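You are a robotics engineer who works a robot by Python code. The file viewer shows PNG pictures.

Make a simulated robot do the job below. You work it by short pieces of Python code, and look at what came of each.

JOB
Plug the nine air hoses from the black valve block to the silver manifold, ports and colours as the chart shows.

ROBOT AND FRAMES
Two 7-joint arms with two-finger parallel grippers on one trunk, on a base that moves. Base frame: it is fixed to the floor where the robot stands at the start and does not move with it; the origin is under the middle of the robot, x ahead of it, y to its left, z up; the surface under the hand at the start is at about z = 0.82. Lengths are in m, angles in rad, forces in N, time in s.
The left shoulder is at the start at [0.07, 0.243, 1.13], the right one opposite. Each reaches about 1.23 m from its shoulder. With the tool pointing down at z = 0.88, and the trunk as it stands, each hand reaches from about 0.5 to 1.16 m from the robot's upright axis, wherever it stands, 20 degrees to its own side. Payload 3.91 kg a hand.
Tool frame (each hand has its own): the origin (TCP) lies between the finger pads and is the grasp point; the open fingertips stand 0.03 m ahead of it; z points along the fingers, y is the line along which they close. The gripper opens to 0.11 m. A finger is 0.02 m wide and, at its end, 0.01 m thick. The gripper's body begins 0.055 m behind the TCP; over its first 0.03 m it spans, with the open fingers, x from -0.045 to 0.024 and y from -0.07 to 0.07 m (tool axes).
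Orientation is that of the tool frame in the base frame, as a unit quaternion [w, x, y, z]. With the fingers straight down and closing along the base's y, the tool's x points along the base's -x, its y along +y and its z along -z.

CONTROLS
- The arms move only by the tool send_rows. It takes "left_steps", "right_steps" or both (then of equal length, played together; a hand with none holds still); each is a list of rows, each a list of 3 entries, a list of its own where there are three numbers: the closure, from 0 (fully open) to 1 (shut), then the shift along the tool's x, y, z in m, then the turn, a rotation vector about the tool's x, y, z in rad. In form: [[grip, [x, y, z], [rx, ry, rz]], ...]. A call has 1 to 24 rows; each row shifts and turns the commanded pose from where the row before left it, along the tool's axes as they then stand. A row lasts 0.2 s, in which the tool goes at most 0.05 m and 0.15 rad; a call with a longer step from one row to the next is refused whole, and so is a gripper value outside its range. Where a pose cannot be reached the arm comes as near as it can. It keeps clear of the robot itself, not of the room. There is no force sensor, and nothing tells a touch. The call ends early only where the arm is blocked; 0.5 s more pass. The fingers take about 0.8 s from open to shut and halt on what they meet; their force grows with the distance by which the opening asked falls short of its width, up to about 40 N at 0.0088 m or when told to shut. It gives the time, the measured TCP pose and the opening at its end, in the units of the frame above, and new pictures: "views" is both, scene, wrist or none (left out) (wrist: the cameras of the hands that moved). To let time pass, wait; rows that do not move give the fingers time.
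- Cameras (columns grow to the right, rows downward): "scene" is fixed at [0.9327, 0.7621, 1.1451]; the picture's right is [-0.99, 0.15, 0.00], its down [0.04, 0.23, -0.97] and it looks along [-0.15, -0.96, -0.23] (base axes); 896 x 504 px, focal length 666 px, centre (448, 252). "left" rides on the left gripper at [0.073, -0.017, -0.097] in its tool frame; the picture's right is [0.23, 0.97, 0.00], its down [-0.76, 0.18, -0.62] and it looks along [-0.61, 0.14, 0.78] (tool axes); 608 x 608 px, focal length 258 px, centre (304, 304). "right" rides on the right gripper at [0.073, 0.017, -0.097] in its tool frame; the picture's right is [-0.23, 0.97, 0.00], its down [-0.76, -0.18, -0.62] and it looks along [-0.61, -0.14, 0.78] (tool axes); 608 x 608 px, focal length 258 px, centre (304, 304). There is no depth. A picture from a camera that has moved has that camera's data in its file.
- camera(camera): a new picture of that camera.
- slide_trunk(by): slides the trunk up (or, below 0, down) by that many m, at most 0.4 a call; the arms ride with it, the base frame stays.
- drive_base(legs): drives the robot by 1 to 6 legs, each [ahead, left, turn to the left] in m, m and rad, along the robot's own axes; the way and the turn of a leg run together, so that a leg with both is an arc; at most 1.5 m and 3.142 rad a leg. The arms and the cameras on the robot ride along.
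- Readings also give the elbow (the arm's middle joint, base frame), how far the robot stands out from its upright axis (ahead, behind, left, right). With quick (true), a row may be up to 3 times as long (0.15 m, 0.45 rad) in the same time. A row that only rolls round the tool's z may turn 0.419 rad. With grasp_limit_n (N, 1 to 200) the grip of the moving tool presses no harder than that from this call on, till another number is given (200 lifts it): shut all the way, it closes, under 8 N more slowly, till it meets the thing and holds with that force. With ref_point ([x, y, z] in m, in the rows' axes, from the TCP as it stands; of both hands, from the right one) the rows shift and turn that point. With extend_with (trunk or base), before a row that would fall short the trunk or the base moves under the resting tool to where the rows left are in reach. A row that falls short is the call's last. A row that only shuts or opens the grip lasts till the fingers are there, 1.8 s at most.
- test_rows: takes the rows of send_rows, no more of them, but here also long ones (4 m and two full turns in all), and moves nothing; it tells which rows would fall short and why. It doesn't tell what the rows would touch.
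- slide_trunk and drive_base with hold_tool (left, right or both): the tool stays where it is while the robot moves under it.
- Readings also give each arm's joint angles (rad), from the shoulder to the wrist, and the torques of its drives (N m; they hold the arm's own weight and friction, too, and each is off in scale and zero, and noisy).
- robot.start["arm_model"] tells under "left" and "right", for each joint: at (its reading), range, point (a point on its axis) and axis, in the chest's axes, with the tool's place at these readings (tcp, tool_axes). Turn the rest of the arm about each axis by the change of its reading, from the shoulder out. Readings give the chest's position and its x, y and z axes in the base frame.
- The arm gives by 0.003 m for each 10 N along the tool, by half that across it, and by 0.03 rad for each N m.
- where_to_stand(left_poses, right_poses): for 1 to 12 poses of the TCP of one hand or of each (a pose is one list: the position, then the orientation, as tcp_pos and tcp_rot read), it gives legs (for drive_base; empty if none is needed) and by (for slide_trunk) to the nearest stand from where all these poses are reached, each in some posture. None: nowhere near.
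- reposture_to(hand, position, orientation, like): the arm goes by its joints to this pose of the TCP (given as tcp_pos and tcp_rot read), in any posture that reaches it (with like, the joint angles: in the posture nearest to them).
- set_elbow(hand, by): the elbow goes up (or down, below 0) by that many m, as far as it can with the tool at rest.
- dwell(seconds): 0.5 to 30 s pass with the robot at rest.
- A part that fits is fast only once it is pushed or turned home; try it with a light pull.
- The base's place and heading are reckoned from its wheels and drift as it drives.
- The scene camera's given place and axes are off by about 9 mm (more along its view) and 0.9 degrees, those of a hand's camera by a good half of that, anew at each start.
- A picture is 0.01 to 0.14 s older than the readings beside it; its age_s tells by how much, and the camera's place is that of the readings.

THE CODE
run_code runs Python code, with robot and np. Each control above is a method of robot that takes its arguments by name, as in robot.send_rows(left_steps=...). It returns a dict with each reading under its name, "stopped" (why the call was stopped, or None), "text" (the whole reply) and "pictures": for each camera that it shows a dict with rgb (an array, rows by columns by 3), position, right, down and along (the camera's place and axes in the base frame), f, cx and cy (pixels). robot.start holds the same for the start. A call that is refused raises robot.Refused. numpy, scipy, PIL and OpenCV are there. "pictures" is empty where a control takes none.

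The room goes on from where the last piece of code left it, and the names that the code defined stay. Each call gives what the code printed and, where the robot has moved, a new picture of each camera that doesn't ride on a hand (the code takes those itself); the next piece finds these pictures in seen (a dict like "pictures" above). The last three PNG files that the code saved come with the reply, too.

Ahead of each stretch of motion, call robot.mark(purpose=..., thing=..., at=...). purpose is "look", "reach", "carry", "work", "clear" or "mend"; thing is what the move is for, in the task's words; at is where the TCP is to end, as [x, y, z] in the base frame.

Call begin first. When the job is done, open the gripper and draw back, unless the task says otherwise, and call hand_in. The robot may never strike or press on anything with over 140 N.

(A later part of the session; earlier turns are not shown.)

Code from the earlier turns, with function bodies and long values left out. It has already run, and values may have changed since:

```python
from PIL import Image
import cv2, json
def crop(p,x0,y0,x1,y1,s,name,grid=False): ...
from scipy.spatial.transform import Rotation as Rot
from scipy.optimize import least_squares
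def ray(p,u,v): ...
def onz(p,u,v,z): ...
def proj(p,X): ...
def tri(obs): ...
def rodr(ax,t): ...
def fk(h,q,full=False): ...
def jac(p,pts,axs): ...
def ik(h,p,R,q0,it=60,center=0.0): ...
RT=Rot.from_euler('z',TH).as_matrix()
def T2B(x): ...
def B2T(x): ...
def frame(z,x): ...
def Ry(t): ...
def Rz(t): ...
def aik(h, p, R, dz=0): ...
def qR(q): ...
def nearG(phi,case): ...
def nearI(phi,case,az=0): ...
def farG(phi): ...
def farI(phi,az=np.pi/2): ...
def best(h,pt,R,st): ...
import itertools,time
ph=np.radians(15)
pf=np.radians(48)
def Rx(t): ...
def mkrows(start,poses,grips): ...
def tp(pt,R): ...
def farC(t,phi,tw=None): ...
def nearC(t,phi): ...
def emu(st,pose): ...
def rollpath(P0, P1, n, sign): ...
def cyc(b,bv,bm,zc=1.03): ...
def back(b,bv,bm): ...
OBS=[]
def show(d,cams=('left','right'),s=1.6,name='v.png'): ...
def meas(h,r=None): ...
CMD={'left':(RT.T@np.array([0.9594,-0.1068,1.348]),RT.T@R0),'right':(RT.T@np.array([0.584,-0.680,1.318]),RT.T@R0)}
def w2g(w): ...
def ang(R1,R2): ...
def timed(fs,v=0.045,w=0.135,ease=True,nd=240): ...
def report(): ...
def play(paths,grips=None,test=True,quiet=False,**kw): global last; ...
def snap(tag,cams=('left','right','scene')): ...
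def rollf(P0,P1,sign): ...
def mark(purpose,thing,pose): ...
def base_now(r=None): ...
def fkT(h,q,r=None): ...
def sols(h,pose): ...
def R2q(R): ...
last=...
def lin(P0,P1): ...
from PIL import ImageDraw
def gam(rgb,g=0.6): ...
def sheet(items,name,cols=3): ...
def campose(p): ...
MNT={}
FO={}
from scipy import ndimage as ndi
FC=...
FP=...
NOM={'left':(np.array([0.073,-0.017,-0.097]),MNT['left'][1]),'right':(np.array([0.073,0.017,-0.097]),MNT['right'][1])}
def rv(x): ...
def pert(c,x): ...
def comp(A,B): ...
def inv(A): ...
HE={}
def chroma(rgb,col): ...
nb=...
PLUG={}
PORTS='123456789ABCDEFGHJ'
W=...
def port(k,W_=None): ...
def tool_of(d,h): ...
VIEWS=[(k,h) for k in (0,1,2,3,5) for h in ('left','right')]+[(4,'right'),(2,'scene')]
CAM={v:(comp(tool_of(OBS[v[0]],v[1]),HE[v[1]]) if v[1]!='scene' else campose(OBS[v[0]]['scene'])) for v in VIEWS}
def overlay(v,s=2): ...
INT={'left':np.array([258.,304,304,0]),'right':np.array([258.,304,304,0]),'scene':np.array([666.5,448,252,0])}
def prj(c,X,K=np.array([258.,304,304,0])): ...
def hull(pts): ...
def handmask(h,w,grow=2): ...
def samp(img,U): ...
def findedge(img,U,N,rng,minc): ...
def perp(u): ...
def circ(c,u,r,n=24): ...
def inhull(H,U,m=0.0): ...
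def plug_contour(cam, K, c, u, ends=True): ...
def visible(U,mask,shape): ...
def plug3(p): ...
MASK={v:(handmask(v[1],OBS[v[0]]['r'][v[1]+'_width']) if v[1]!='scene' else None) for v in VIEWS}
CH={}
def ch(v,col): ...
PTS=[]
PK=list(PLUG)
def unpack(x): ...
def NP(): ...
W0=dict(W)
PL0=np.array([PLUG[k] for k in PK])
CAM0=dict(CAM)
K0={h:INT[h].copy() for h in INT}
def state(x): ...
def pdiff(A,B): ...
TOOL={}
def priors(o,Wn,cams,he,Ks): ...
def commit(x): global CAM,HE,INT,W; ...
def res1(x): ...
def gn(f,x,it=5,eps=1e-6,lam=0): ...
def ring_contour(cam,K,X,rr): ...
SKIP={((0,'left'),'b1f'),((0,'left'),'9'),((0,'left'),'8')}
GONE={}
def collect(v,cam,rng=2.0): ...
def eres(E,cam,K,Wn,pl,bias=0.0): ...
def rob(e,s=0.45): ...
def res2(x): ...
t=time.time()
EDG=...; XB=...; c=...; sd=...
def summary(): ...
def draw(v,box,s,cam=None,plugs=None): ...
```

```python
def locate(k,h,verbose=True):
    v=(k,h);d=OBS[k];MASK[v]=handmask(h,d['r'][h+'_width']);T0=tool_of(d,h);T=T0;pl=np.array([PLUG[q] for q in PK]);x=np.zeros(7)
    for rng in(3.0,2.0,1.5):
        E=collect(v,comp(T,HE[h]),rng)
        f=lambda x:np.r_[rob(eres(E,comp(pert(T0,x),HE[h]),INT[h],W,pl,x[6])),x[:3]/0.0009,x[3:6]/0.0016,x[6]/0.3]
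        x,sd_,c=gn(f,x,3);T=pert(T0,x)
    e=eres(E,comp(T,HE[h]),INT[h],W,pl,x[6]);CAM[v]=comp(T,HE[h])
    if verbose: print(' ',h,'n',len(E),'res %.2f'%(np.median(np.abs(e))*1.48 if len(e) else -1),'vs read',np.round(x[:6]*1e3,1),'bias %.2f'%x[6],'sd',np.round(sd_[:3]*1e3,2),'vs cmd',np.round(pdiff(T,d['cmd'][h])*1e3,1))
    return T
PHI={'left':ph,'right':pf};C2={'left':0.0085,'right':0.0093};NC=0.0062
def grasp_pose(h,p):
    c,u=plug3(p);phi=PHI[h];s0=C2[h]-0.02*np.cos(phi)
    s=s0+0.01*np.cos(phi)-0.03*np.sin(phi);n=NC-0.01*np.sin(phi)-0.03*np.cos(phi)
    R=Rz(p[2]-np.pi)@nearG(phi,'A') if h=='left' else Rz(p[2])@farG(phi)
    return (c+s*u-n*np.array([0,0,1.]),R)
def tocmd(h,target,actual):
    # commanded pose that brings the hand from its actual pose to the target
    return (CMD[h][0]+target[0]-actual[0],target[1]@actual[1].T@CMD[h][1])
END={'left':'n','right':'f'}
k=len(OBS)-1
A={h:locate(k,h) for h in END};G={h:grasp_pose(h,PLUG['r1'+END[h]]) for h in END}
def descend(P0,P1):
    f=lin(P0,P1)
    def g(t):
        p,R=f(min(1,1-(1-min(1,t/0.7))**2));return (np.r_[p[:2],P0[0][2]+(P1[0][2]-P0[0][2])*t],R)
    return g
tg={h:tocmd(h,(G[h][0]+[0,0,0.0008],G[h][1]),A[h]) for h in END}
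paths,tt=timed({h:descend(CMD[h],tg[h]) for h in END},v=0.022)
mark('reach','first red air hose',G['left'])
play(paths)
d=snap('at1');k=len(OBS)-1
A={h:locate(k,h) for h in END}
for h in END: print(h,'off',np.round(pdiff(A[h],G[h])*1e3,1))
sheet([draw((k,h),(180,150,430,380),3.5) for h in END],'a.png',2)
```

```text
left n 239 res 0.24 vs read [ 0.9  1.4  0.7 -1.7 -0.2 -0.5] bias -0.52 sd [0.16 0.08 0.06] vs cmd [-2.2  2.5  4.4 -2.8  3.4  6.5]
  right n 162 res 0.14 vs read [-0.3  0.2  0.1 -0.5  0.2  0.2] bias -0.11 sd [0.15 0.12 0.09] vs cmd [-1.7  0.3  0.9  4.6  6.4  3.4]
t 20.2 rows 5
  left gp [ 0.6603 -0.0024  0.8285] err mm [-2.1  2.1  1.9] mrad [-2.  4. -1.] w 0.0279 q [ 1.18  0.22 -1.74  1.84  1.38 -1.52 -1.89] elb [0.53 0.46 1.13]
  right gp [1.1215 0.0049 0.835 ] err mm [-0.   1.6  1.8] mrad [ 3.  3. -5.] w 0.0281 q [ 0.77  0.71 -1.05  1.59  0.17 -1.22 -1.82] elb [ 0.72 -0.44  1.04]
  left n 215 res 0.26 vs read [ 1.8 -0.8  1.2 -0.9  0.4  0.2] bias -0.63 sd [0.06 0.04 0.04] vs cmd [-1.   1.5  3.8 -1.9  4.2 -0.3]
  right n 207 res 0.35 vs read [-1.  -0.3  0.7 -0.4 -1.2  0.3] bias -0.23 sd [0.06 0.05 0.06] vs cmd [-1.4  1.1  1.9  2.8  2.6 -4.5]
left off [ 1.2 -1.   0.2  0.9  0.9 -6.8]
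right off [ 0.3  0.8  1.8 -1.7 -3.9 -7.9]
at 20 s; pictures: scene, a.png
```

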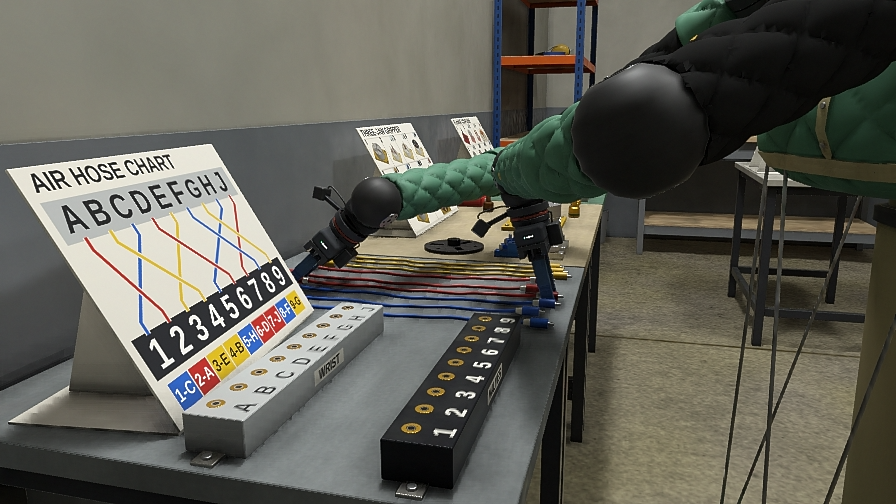

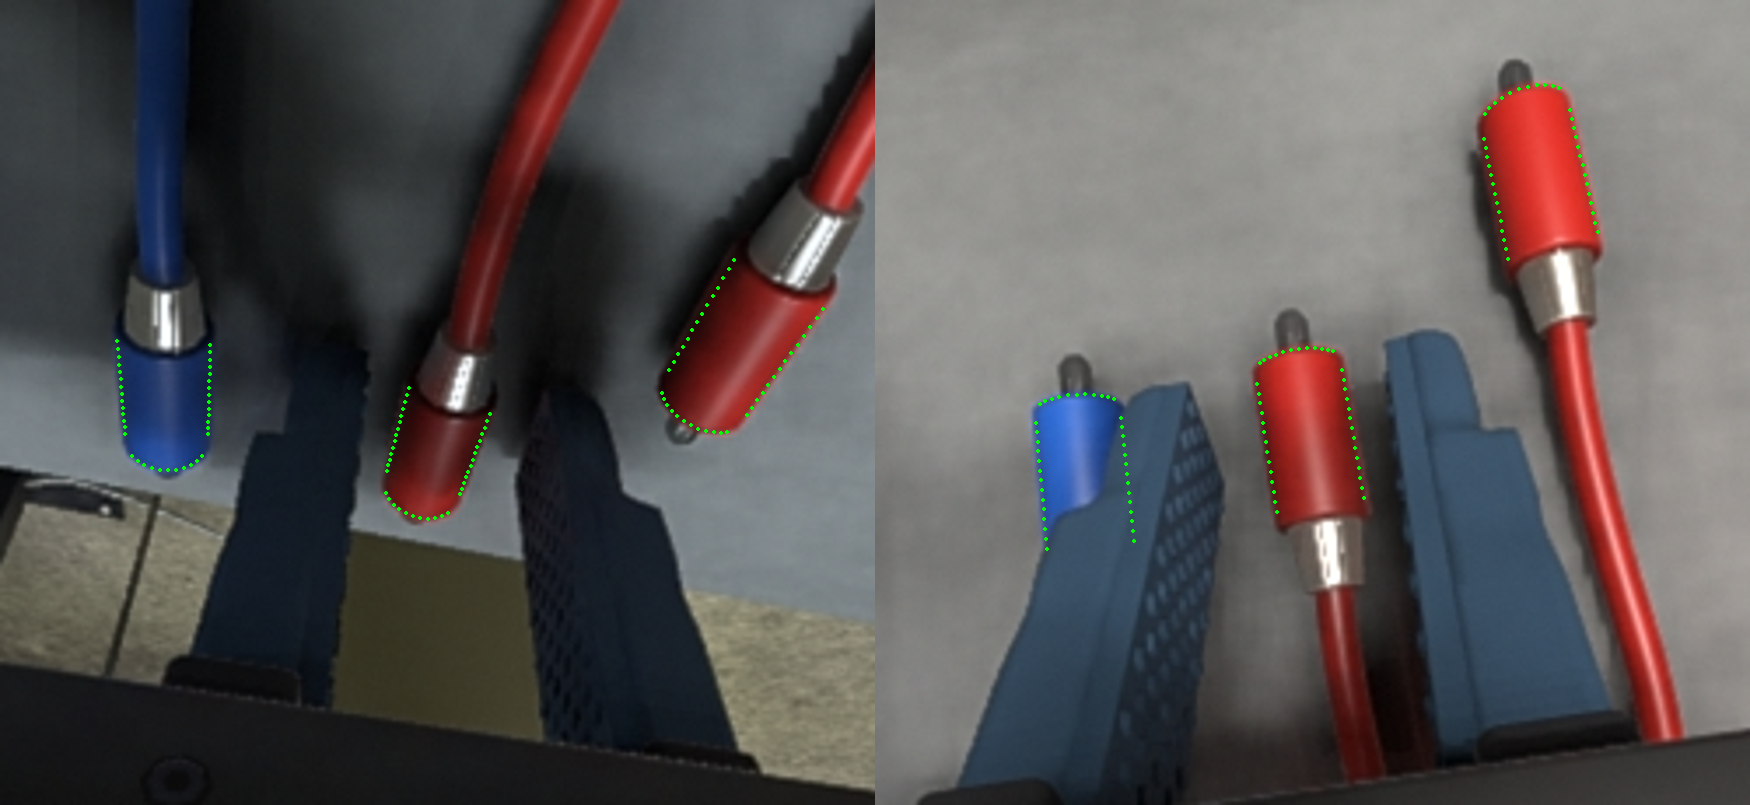

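```python
W['rf']=0.0058
def plug_contour(cam,K,c,u,fer=True):
    r,L=W['r'],W['L'];o=cam[0]-c;ou=o@u;op=o-ou*u;D=np.linalg.norm(op);e1=op/D;e2=np.cross(u,e1);t0=np.arccos(r/D)
    px=K[0]/np.linalg.norm(o);ns=int(np.clip(L*px/2.5,3,16));na=int(np.clip(2*r*px/2,3,14))
    th=[];ss=[];ty=[]
    for sg in(-1,1):
        for s in np.linspace(-0.42,0.42,ns): th.append(sg*t0);ss.append(s);ty.append(0)
    for e in(-0.5,0.5):
        facing=(ou-e*L)*np.sign(e)>0
        for t in np.linspace(-1.0,1.0,na):
            if e<0 and facing:
                if fer: th.append(t*0.9);ss.append(e);ty.append(3)
            else: th.append(t+np.pi if facing else t);ss.append(e);ty.append(1 if e>0 else 2)
    th,ss,ty=map(np.array,(th,ss,ty));rad=np.cos(th)[:,None]*e1+np.sin(th)[:,None]*e2
    tan=np.where(ty[:,None]==0,u,np.cross(u,rad));rad=rad*np.where(ty==3,W['rf']/r,1)[:,None]
    X=c+r*rad+L*ss[:,None]*u
    U=prj(cam,X,K);T=prj(cam,X+1e-4*tan,K)-U;T/=np.linalg.norm(T,axis=1,keepdims=True);N=np.c_[T[:,1],-T[:,0]]
    out=np.where(ty[:,None]==0,rad,np.sign(ss)[:,None]*u)
    N*=np.sign(((prj(cam,X+1e-3*out,K)-U)*N).sum(1))[:,None]
    ok=np.ones(len(U),bool)
    if ou>L/2: ok&=~inhull(prj(cam,np.vstack([circ(c+u*L/2,u,0.0025),circ(c+u*(L/2+0.01),u,0.0025)]),K),U,0.7)
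    return rad[ok],ss[ok],U[ok],N[ok],ty[ok]
def collect(v,cam,rng=2.0):
    K=INT[v[1]];E=[]
    for j,k in enumerate(PK):
        if (v,k) in SKIP or v[0]>=GONE.get(k,1e9) or (v[1]=='scene' and k not in('b2n','b3n','r2n','r3n')): continue
        c,u=plug3(PLUG[k])
        if (c-cam[0])@cam[1][:,2]<0.03: continue
        rad,ss,U,N,ty=plug_contour(cam,K,c,u,False);im=ch(v,k[0]);ok=visible(U,MASK[v],im.shape)
        if ok.mean()<0.45: continue
        M,g,st=findedge(im,U,N,rng,8);ok&=g
        if ok.sum()<5: continue
        loc=rad@Rz(PLUG[k][2])
        for i in np.where(ok)[0]: E.append([0,j,*loc[i],ss[i],*M[i],*N[i]])
    for j,k in enumerate(PORTS):
        X=port(k)
        if (v,k) in SKIP or v[0]>=GONE.get(k,1e9) or (X-cam[0])@cam[1][:,2]<0.03: continue
        rad,U,N=ring_contour(cam,K,X,W['rr']);im=ch(v,'y');ok=visible(U,MASK[v],im.shape)
        if ok.mean()<0.5: continue
        M,g,st=findedge(im,U,N,rng,8);ok&=g
        if ok.sum()<5: continue
        for i in np.where(ok)[0]: E.append([1,j,*rad[i],0,*M[i],*N[i]])
    return np.array(E).reshape(-1,10)
def ecls(E): return np.where(E[:,0]==1,3,np.array(['rby'.index(k[0]) for k in PK])[E[:,1].astype(int)%18])
BIAS={h:np.zeros(4) for h in INT}
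def runBA(rngs=(1.5,1.5)):
    global W0,PL0,CAM0,XB,sd,EDG
    o=unpack(XB[:len(XB)]) if False else None
    W0=dict(W);PL0=np.array([PLUG[k] for k in PK]);CAM0={v:CAM[v] for v in VIEWS}
    x=np.zeros(NP()+12);x[:26]=XB[:26];x[NP()-3:NP()]=DRIFT;x[-12:]=np.concatenate([BIAS[h] for h in('left','right','scene')])*1e-3
    def res(x):
        o,Wn,pl,cams,he,Ks=state(x);b=dict(zip(('left','right','scene'),x[-12:].reshape(3,4)*1e3))
        return np.concatenate([rob(eres(EDG[v],cams[v],Ks[v[1]],Wn,pl,b[v[1]][CL[v]])) for v in VIEWS]+[priors(o,Wn,cams,he,Ks),x[-12:]*1e3/0.3])
    for rng in rngs:
        EDG={v:collect(v,CAM[v],rng) for v in VIEWS};CL={v:ecls(EDG[v]) for v in VIEWS}
        x,sd,c=gn(res,x,3);keep={k:W[k] for k in W if k not in('z0','r','L','zt','rr','pitch','V','M')};cams=dict(CAM);commit(x);W.update(keep);cams.update(CAM);CAM.update(cams)
    XB=x;DRIFT[:]=x[NP()-3:NP()]
    for h,b in zip(('left','right','scene'),x[-12:].reshape(3,4)*1e3): BIAS[h]=b
    print('cost',c,'n',sum(len(e) for e in EDG.values()),'bias',BIAS)
DRIFT=unpack(XB)['drift'].copy()
VIEWS+=[(6,'left'),(6,'right')]
runBA((2,1.5));summary()
k=6
A={h:comp(CAM[k,h],inv(HE[h])) for h in END};G={h:grasp_pose(h,PLUG['r1'+END[h]]) for h in END}
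for h in END: print(h,'off',np.round(pdiff(A[h],G[h])*1e3,1))
def draw2(v,box,s,plugs,cam=None):
    cam=cam or CAM[v];K=INT[v[1]];im=draw(v,box,s,cam,plugs);dr=ImageDraw.Draw(im)
    for c,u in plugs:
        for t in (0.006,0.008,0.010,0.012):
            x,y=(prj(cam,c+u*(W['L']/2+t),K)-box[:2])*s;dr.ellipse([x-1.5,y-1.5,x+1.5,y+1.5],fill=(255,0,255))
    return im
sheet([draw2((6,'left'),(265,230,345,325),9,[plug3(PLUG['r1n'])]),draw2((6,'right'),(265,230,345,325),9,[plug3(PLUG['r1f'])])],'a.png',2)
draw2((2,'scene'),(510,290,565,335),20,[plug3(PLUG[k]) for k in('b1n','b2n','b3n')]).save('b.png')
```

```text
cost 916.7715604949383 n 2806 bias {'left': array([ 0.4621,  0.4555,  0.1908, -0.4515]), 'right': array([ 0.4834,  0.5398,  0.3817, -0.3944]), 'scene': array([ 0.1168, -0.0177,  0.    , -0.4815])}
{'z0': np.float64(0.82015), 'r': np.float64(0.00731), 'L': np.float64(0.02543), 'zt': np.float64(0.85938), 'rr': np.float64(0.00845), 'pitch': np.float64(0.04001), 'V': array([ 0.7194,  0.3993, -0.0033]), 'M': array([ 0.9196,  0.3988, -0.003 ]), 'rf': np.float64(0.0058)}
{'left': array([257.5727, 303.6205, 303.5333,  -0.0002]), 'right': array([258.313 , 304.1394, 304.2924,  -0.0008]), 'scene': array([665.9444, 448.0618, 252.2699,  -0.0024])}
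he {'left': array([ 0.004 , -0.0024, -0.0036,  0.0007, -0.0041,  0.0062]), 'right': array([-0.0038,  0.0008,  0.0076,  0.0036, -0.0007, -0.0034])} {'left': array([0.0003, 0.0002, 0.0004, 0.001 , 0.0019, 0.001 ]), 'right': array([0.0003, 0.0002, 0.0004, 0.0011, 0.0016, 0.0009])} drift [-0.0012  0.0008  0.0007] fg [-0.      0.0002]
sd w [0.5333 0.0301 0.1968 0.5799 0.0708 0.0693 0.5912 0.6202 1.3227 0.5172 0.6292 1.3478]
(0, 'left') 218 -0.38 0.71 vs read [-2.   1.1  0.3 -0.4 -0.5 -0.7] vs cam [-1.9  1.7 -0.5  1.7  0.4  0.2] vs cmd 
(0, 'right') 132 0.50 0.74 vs read [-0.5  1.8 -0.2 -1.6 -0.8 -0.6] vs cam [-0.7  0.7 -0.   0.6 -0.1  1.6] vs cmd 
(1, 'left') 242 -0.28 0.72 vs read [-0.   1.8  0.9  1.2  1.  -0.4] vs cam [-1.8 -0.  -1.  -1.1 -1.5 -1.2] vs cmd 
(1, 'right') 89 0.54 0.80 vs read [ 0.2 -0.5  1.2 -0.1 -2.   2.6] vs cam [ 0.9 -0.1  0.3 -1.1 -2.1 -1.7] vs cmd 
(2, 'left') 226 -0.28 0.65 vs read [-0.4  0.6  1.2  1.   2.4 -1.7] vs cam [-1.4 -0.5 -0.9 -0.7 -0.  -0.8] vs cmd 
(2, 'right') 132 0.37 0.54 vs read [ 0.2  0.9 -0.3  0.5  0.4  0.3] vs cam [ 0.2 -0.9  0.5  0.6 -0.9  0.2] vs cmd 
(3, 'left') 227 0.45 0.74 vs read [-1.  -0.1 -0.2 -0.4  0.  -0.3] vs cam [-0.7 -0.4 -2.   1.4 -1.6 -1.2] vs cmd [-2.8  2.4  3.1  3.7  0.2  1.9]
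(3, 'right') 132 0.41 0.60 vs read [ 1.1  0.8  0.9 -1.6 -0.6 -0.4] vs cam [ 0.2 -1.2 -1.2  0.   0.8 -0.5] vs cmd [-1.8  0.8  3.1  5.8  4.3  0. ]
(5, 'left') 249 0.35 0.54 vs read [ 0.4  0.8  0.9 -0.9 -0.2 -0.5] vs cam [ 1.1  2.4 -0.5 -0.8  1.  -0.1] vs cmd [-2.3  2.7  3.9 -1.9  4.   6.6]
(5, 'right') 176 0.47 0.72 vs read [-0.4  1.1  0.2 -1.2  1.9 -1.9] vs cam [ 0.2 -0.1 -0.3 -0.7 -1.2  0.6] vs cmd [-1.5  0.5  0.7  4.1  6.6  2.5]
(4, 'right') 160 0.41 0.65 vs read [ 0.3 -0.5 -0.2  0.7 -0.4 -0.8] vs cam [ 0.6 -0.1 -0.1 -0.9 -0.4 -0. ] vs cmd [-0.3  0.2  0.8 -1.5  3.7 -4.4]
(2, 'scene') 363 -0.44 0.66 [ -6.7286  10.8666  -0.1581 -10.9246  -7.8488   4.2796]
(6, 'left') 233 0.42 0.62 vs read [ 0.7 -0.6  1.4  0.8  0.2  0.7] vs cam [ 2.2 -0.9  0.  -0.4  0.4 -0.7] vs cmd [-1.3  1.6  3.3 -0.8  4.1 -0.4]
(6, 'right') 227 0.53 0.80 vs read [-1.1 -0.6 -0.1 -0.   0.2 -0.1] vs cam [-0.4 -0.   1.1  0.3 -2.3 -0.2] vs cmd [-1.1  1.1  1.7  3.3  2.7 -5. ]
left off [  1.2  -1.1   0.3   2.    0.8 -16.2]
right off [  0.4   0.9   2.1  -1.2  -3.7 -10.9]
at 20 s; pictures: a.png, b.png
```

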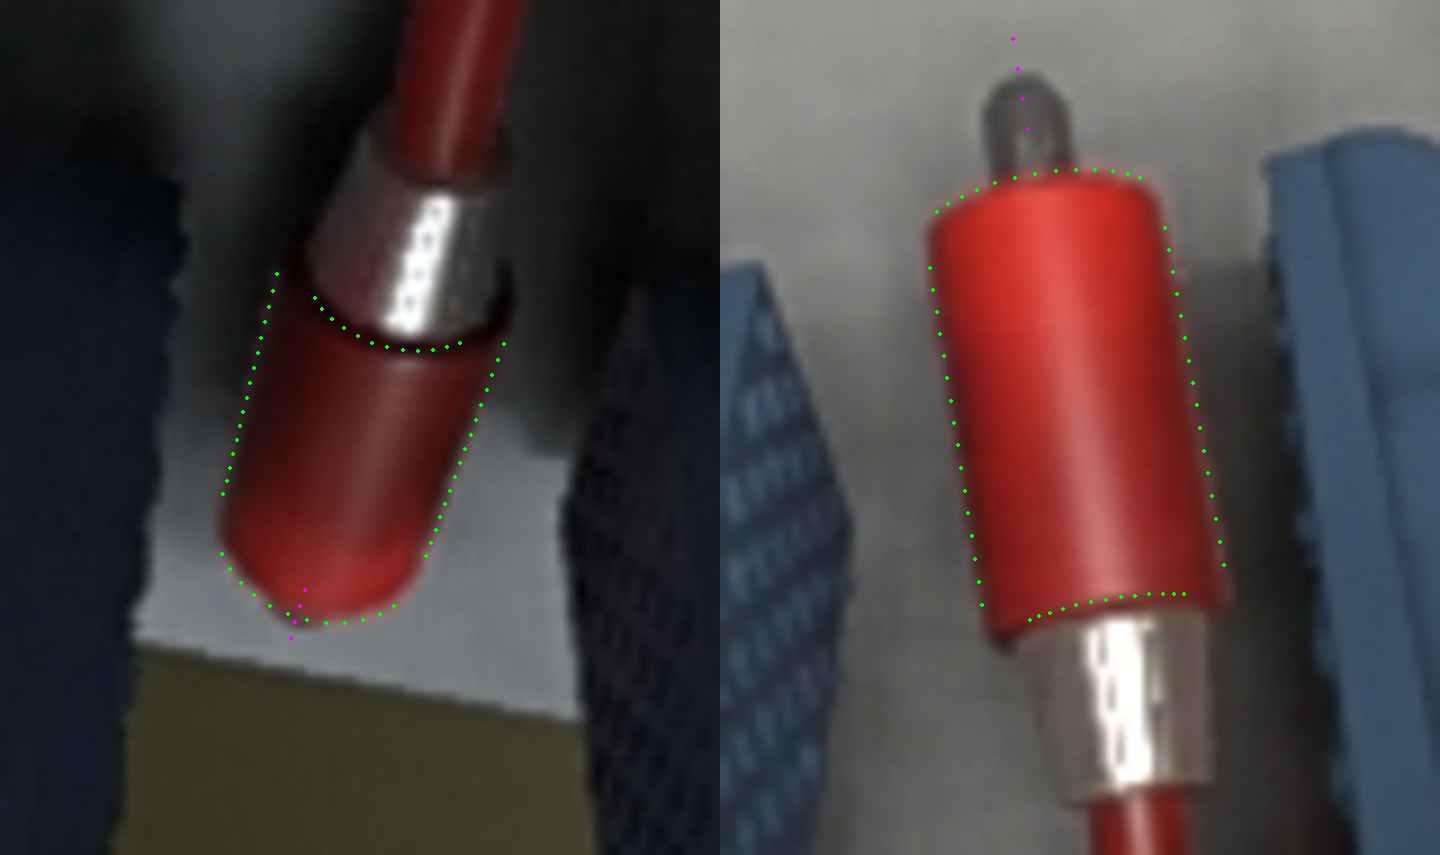

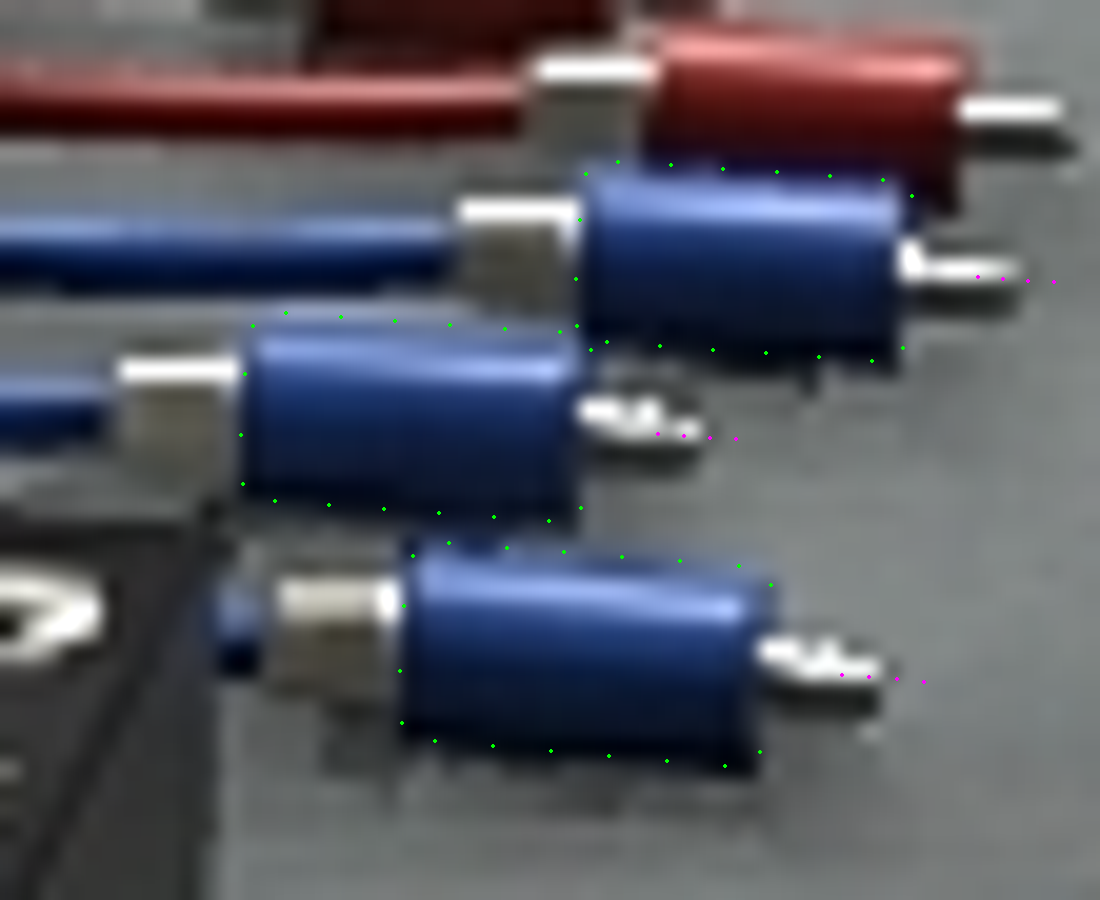

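```python
tg={h:tocmd(h,(G[h][0],A[h][1]),A[h]) for h in END}
mark('reach','first red air hose',G['left'])
play({h:[tg[h],tg[h]] for h in END},{h:[w2g(0.022),1.0] for h in END})
d=snap('grip1');k=len(OBS)-1
GONE['r1n']=GONE['r1f']=k
A={h:locate(k,h) for h in END}
INH={}
for h in END:
    c,u=plug3(PLUG['r1'+END[h]]);ct=A[h][1].T@(c-A[h][0]);ut=A[h][1].T@u;print(h,ct,ut)
    ct[1]=0;ut[1]=0;INH[h]=(ct,ut/np.linalg.norm(ut))
sheet([draw2((k,h),(265,230,345,325),9,[INH[h]],HE[h]) for h in END],'a.png',2)
```

```text
t 20.9 rows 2
  left gp [ 0.6582 -0.0011  0.8288] err mm [-2.9  2.4  2.5] mrad [-2.  4. -1.] w 0.0134 q [ 1.18  0.22 -1.74  1.84  1.38 -1.52 -1.89] elb [0.52 0.46 1.13]
  right gp [1.1201 0.0036 0.8324] err mm [-1.   1.1  1.3] mrad [4. 3. 4.] w 0.0132 q [ 0.76  0.71 -1.05  1.59  0.18 -1.21 -1.83] elb [ 0.72 -0.44  1.03]
  left n 216 res 0.22 vs read [ 1.7 -0.7  0.9  0.1 -0.6 -0.3] bias 0.24 sd [0.06 0.04 0.04] vs cmd [-1.1  1.4  4.2 -0.7  3.5 -0.5]
  right n 201 res 0.22 vs read [ 0.  -0.7  0.8  1.1 -0.7 -0.4] bias 0.54 sd [0.06 0.05 0.06] vs cmd [-1.   0.6  2.3  3.8  2.8  3.5]
left [-0.002  -0.      0.0276] [-0.9658  0.0162  0.2589]
right [-0.0033 -0.0005  0.0293] [ 0.6664 -0.0025  0.7456]
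at 21 s; pictures: scene, a.png
```

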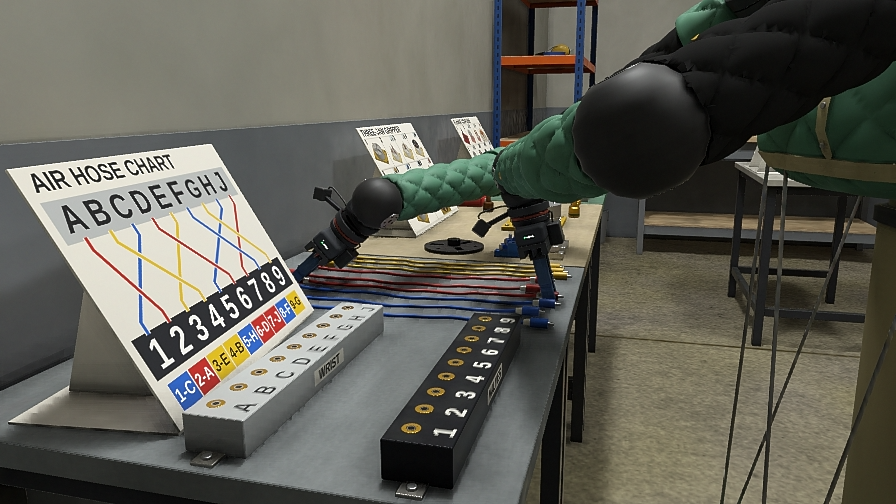

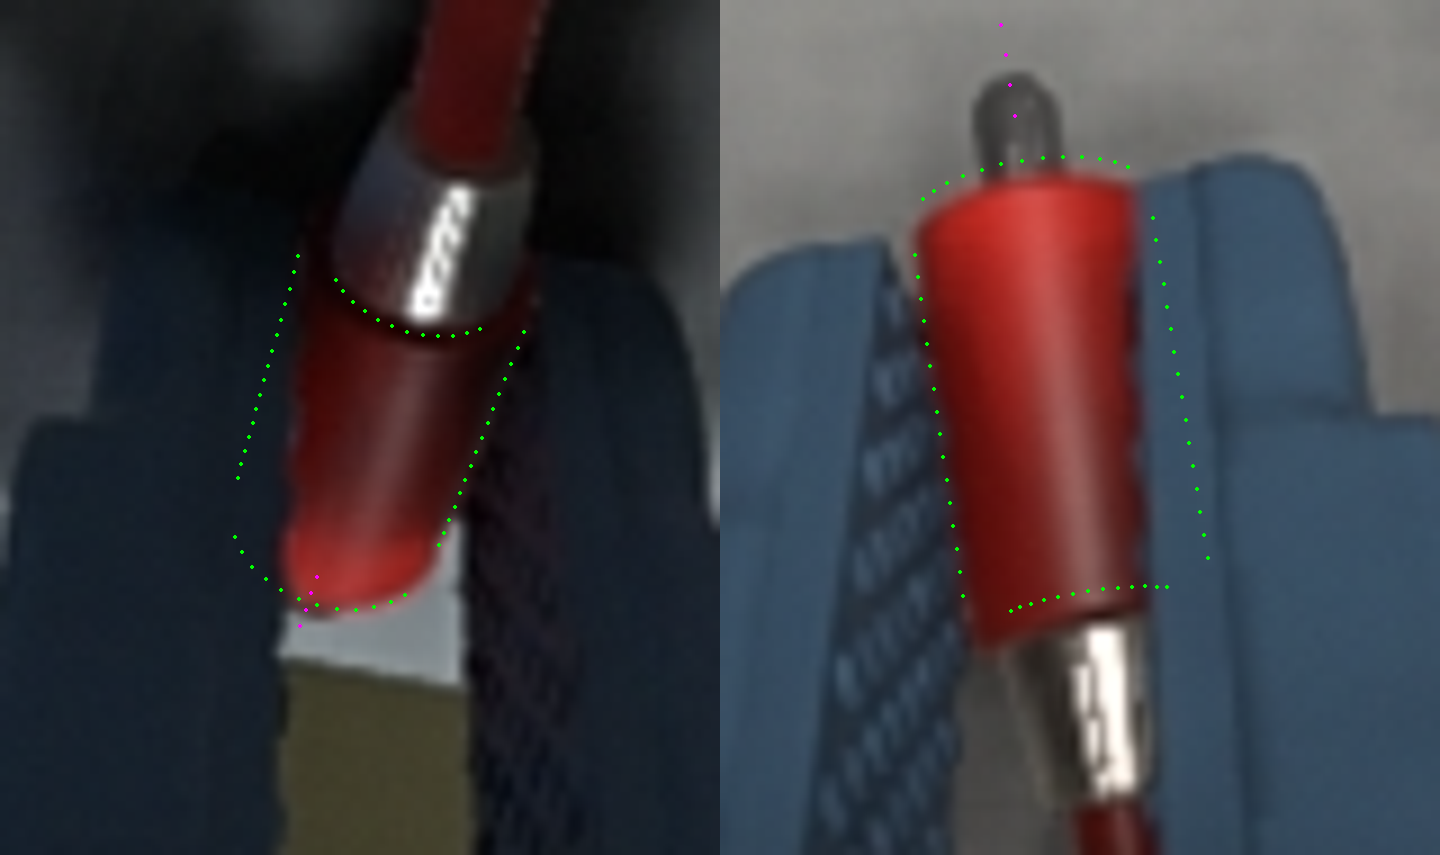

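```python
for q in PK: PLUG[q][:2]-=(0.026-W['L'])/2*plug3(PLUG[q])[1][:2]
W['L']=0.026;W['rf']=0.0056;PIN=0.010
def fingervis(X,cam,w,m=0.0007):
    ok=np.ones(len(X),bool);o=cam[0]
    for sg in(-1,1):
        lo=np.array([-0.0095-m,min(sg*(w/2-m+0.0003),sg*(w/2+0.011)),-0.05]);hi=np.array([0.0095+m,max(sg*(w/2-m+0.0003),sg*(w/2+0.011)),0.03+m])
        D=(X-o);D=D*(1-0.003/np.linalg.norm(D,axis=1,keepdims=True))
        t1=(lo-o)/D;t2=(hi-o)/D;tn=np.minimum(t1,t2).max(1);tf=np.maximum(t1,t2).min(1)
        ok&=~((tn<tf)&(tn<1)&(tf>0))
    return ok
def inh_pert(I,x):
    c,u=I;n=np.cross([0,1,0],u);return (c+x[0]*u+x[1]*n+np.array([0,x[3],0]),rv([0,x[2],0])@u)
def fit_inhand(k,h,col,I0,sig=(0.003,0.0004,0.03,0.0003),verbose=True):
    d=OBS[k];cam=HE[h];K=INT[h];im=chroma(d[h]['rgb'],col);x=np.zeros(5);b0=BIAS[h]['rby'.index(col)]
    for rng in(4,2.5,1.5):
        c,u=inh_pert(I0,x);rad,ss,U,N,ty=plug_contour(cam,K,c,u);X=c+W['r']*rad+W['L']*ss[:,None]*u
        ok=fingervis(X,cam,0.014);M,g,st=findedge(im,U,N,rng,5);ok&=g
        Rl=np.column_stack([u,[0,1,0],np.cross([0,1,0],u)]);loc=(X-c)[ok]@Rl;M,N,ty=M[ok],N[ok],ty[ok]
        def e(x):
            c,u=inh_pert(I0,x);return ((prj(cam,c+loc@np.column_stack([u,[0,1,0],np.cross([0,1,0],u)]).T,K)-M)*N).sum(1)-b0-x[4]
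        x,s_,cc=gn(lambda x:np.r_[rob(e(x),0.6),x[:4]/sig,x[4]/0.2],x,4)
    I=inh_pert(I0,x)
    if verbose: print(' inhand',h,'ds,dn mm %.2f %.2f pitch %.0f mrad dy %.2f bias %.2f'%(x[0]*1e3,x[1]*1e3,x[2]*1e3,x[3]*1e3,x[4]),'n',np.bincount(ty,minlength=4),'res',[round(float(np.median(e(x)[ty==t])),2) for t in set(ty)],'%.2f'%np.std(e(x)))
    return I
INH0=dict(INH)
for h in END: INH[h]=fit_inhand(k,h,'r',INH0[h])
def sstep(t): t=np.clip(t,0,1);return t*t*(3-2*t)
def ins_R(h,I,az=None):
    # tool orientation that puts the held pin straight down
    R=nearC(1,PHI[h]) if h=='left' else farC(1,PHI[h])
    if az is not None: R=Rz(az)@R
    return Rot.align_vectors([[0,0,-1]],[R@I[1]])[0].as_matrix()@R
def ins_pose(h,k,gap,I=None,az=None):
    I=I or INH[h];R=ins_R(h,I,az);return (port(k)+[0,0,gap+PIN+W['L']/2]-R@I[0],R)
def carry(h,P0,P1,zc,tr=0.6,tb0=0.25,tb1=0.92,tz=0.5,td=0.8):
    I=INH[h];c0=P0[0]+P0[1]@I[0];c1=P1[0]+P1[1]@I[0];C=(lambda t:nearC(t,PHI[h])) if h=='left' else (lambda t:farC(t,PHI[h]))
    e0=Rot.from_matrix(P0[1]@C(0).T).as_rotvec();e1=Rot.from_matrix(P1[1]@C(1).T).as_rotvec()
    def f(t):
        r=np.clip((t-0.02)/(tr-0.02),0,1);R=rv(e0*(1-r)+e1*r)@C(r)
        g=r*r if r<0.85 else 0.7225+0.2775*(lambda s:s+(0.919-1)*s*(1-s)**2+s*s*(1-s))((r-0.85)/0.15)
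        a=c0[0]+(c1[0]-c0[0])*g;b=c0[1]+(c1[1]-c0[1])*sstep((t-tb0)/(tb1-tb0))
        z=c0[2]+(zc-c0[2])*np.sin(np.pi/2*min(1,t/tz))+(c1[2]-zc)*sstep((t-td)/(1-td))
        return (np.array([a,b,z])-R@I[0],R)
    return f
OFF={'left':np.array([-0.0017,0.0020,0.0036]),'right':np.array([-0.0012,0.0007,0.0015])}
TG={'left':'2','right':'A'}
H1={h:ins_pose(h,TG[h],0.010) for h in END}
fs={h:carry(h,CMD[h],(H1[h][0]-OFF[h],H1[h][1]),0.98,tr=0.62,tb0=0.35,td=0.72) for h in END}
paths,tt=timed(fs);print(len(tt),np.round(tt,2))
n1=int(np.searchsorted(tt,0.5))
mark('carry','red air hose to ports 2 and A',H1['left'])
play({h:paths[h][:n1] for h in END})
d=snap('lift1');k=len(OBS)-1
for h in END: fit_inhand(k,h,'r',INH0[h])
show(d)
```

```text
inhand left ds,dn mm -0.16 -0.07 pitch -13 mrad dy -0.02 bias -0.17 n [14  6  0  6] res [-0.11, 0.03, -0.14] 0.42
 inhand right ds,dn mm -1.36 0.09 pitch 11 mrad dy 0.06 bias -0.14 n [ 2 12  0  9] res [-0.04, -0.07, -0.14] 0.19
27 [0.03 0.07 0.1  0.14 0.17 0.21 0.24 0.28 0.31 0.35 0.38 0.42 0.45 0.49 0.52 0.55 0.58 0.61 0.63 0.66 0.7  0.73 0.76 0.8  0.85 0.92 1.  ]
t 24.9 rows 14
  left gp [0.6931 0.0729 0.9853] err mm [-1.3  2.3  2. ] mrad [6. 4. 5.] w 0.0134 q [ 1.36  0.44 -1.92  2.36  0.15 -1.5  -1.43] elb [0.48 0.56 1.21]
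  right gp [1.0005 0.076  0.9826] err mm [-2.5  0.3  1.8] mrad [ 2. -0. -1.] w 0.0135 q [ 0.66  0.69 -0.58  1.74  1.25 -1.3  -1.04] elb [ 0.7  -0.44  1.01]
 inhand left ds,dn mm -0.83 -0.06 pitch -25 mrad dy 0.04 bias -0.13 n [ 3  6  0 12] res [-0.07, -0.11, -0.04] 0.29
 inhand right ds,dn mm -0.89 0.13 pitch 13 mrad dy 0.02 bias -0.19 n [ 1 12  0  9] res [-0.55, -0.05, -0.06] 0.35
at 25 s; pictures: scene, v.png
```

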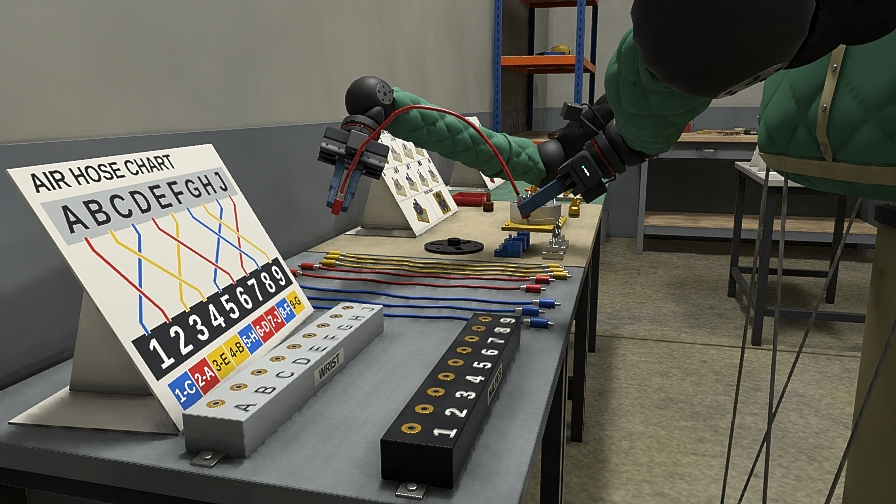

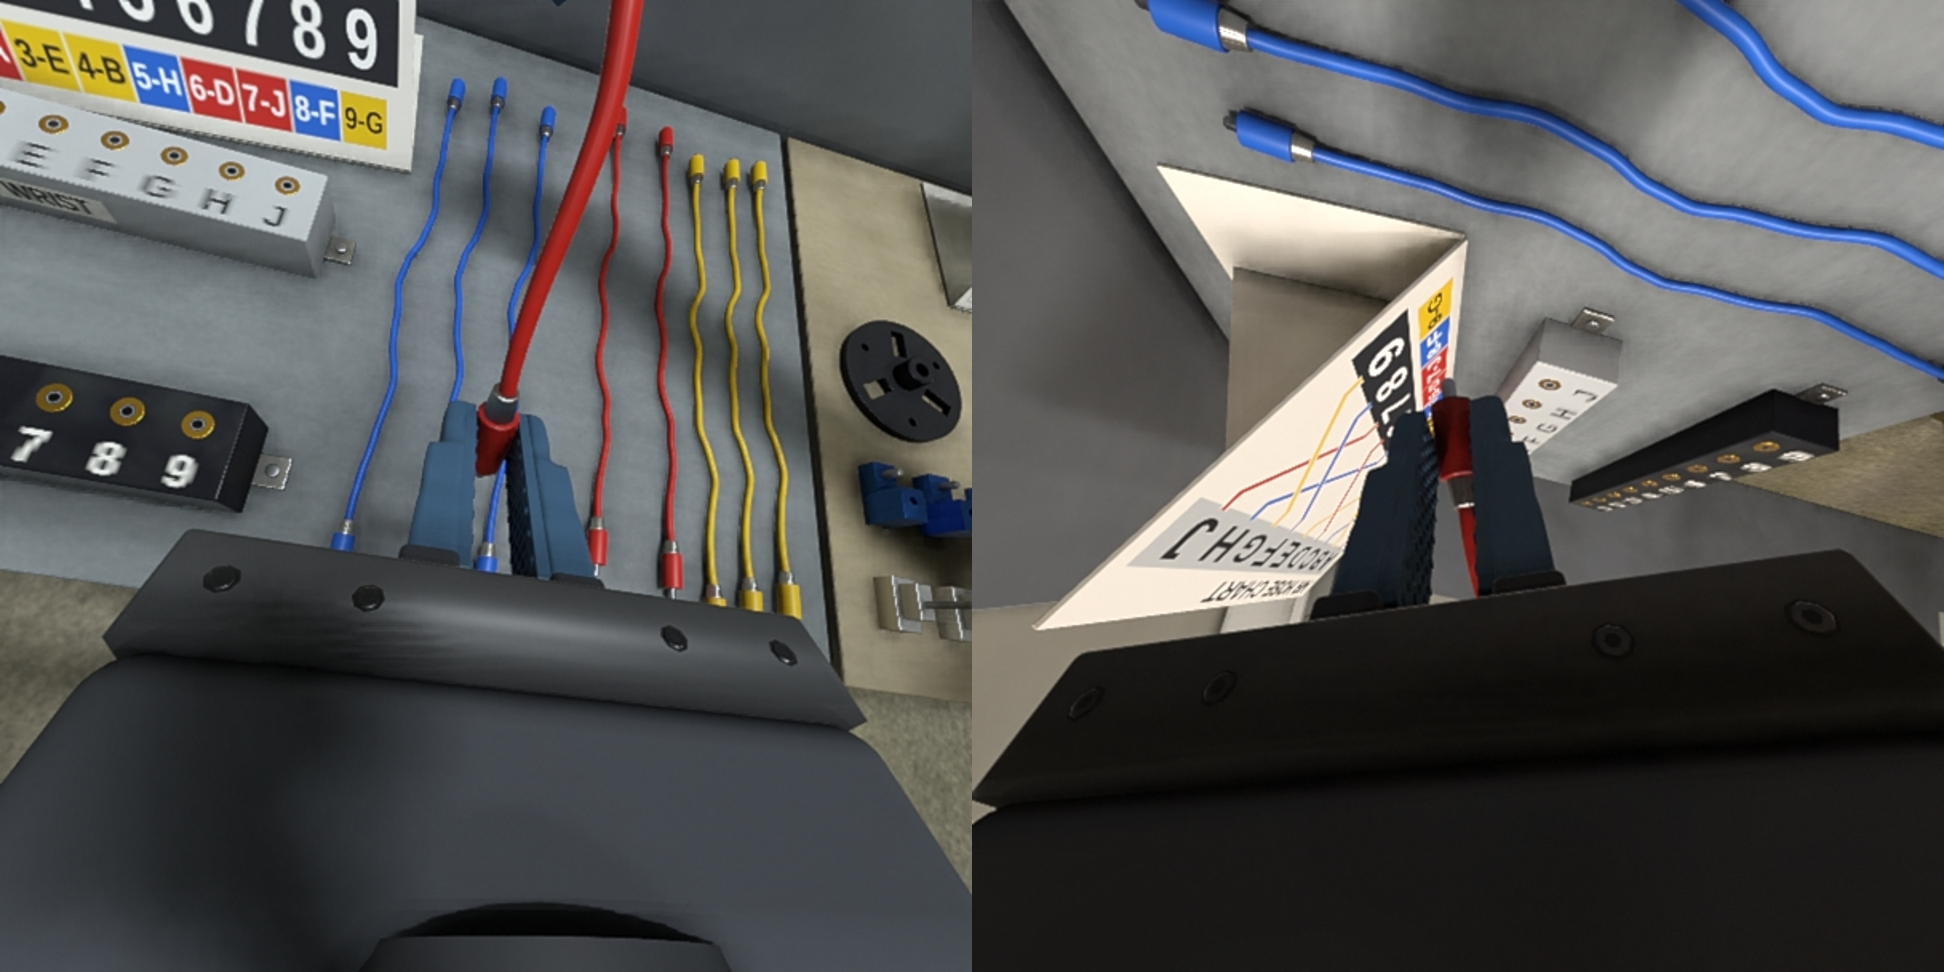

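```python
def toChest(pose,r):
    c=np.array(r['chest position']);A_=np.array(r['chest axes']).T
    return A_.T@(RT@pose[0]-c),Rot.from_matrix(A_.T@RT@pose[1]).as_matrix()
def emul(h,q,path,r,center=0):
    out=[]
    for pose in path:
        q,e=ik(h,*toChest(pose,r),q,it=14,center=center);out.append(q)
    return out
r0=OBS[-2]['r']
for h in END:
    print(h,'actual',np.round(last[h+'_joint angles'],2),np.round(B2T(last[h+'_elbow']),2))
    for cen in(0,0.02):
        q=emul(h,r0[h+'_joint angles'],paths[h][:n1],r0,cen)[-1];print('   emul',cen,np.round(q,2),np.round(fkT(h,q)[2][3],2))
    qs=emul(h,last[h+'_joint angles'],paths[h][n1:]+[ins_pose(h,TG[h],-0.01)],last)
    for q in qs[1::3]: print('      ',np.round(q,2),np.round(fkT(h,q)[2][3],2),np.round(fkT(h,q)[2][5],2))
```

```text
left actual [ 1.36  0.44 -1.92  2.36  0.15 -1.5  -1.43] [0.48 0.56 1.21]
   emul 0 [ 1.35  0.43 -1.93  2.33  0.13 -1.47 -1.43] [0.48 0.56 1.2 ]
   emul 0.02 [ 1.36  0.43 -1.94  2.33  0.14 -1.47 -1.42] [0.48 0.56 1.21]
       [ 1.36  0.59 -2.    2.34 -0.12 -1.36 -1.4 ] [0.42 0.62 1.21] [0.51 0.14 1.07]
       [ 1.36  0.81 -2.05  2.28 -0.43 -1.15 -1.29] [0.32 0.68 1.23] [0.51 0.26 1.04]
       [ 1.42  1.01 -2.07  2.21 -0.51 -0.88 -1.21] [0.21 0.71 1.26] [0.51 0.38 1.04]
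       [ 1.38  1.13 -2.05  2.05 -0.71 -0.65 -1.03] [0.15 0.72 1.26] [0.51 0.49 1.  ]
       [ 1.26  1.1  -2.03  1.92 -0.9  -0.64 -0.87] [0.16 0.72 1.23] [0.51 0.52 0.93]
right actual [ 0.66  0.69 -0.58  1.74  1.25 -1.3  -1.04] [ 0.7  -0.44  1.01]
   emul 0 [ 0.66  0.68 -0.58  1.7   1.26 -1.3  -1.07] [ 0.7  -0.44  1.01]
   emul 0.02 [ 0.69  0.71 -0.64  1.7   1.29 -1.26 -1.05] [ 0.71 -0.45  1.02]
       [ 0.67  0.57 -0.61  1.72  1.19 -1.3  -0.76] [ 0.7  -0.39  0.98] [0.96 0.01 1.14]
       [ 0.71  0.38 -0.66  1.67  1.05 -1.31 -0.41] [ 0.7  -0.28  0.96] [0.92 0.13 1.14]
       [ 0.82  0.19 -0.74  1.45  0.97 -1.26 -0.4 ] [ 0.71 -0.17  0.98] [0.92 0.26 1.14]
       [ 0.9  -0.01 -0.79  1.12  0.92 -1.13 -0.47] [ 0.69 -0.05  1.01] [0.92 0.38 1.1 ]
       [ 0.89 -0.07 -0.8   0.96  0.93 -1.03 -0.56] [ 0.67 -0.03  1.01] [0.92 0.41 1.03]
at 25 s; pictures: none, as the robot has not moved
```

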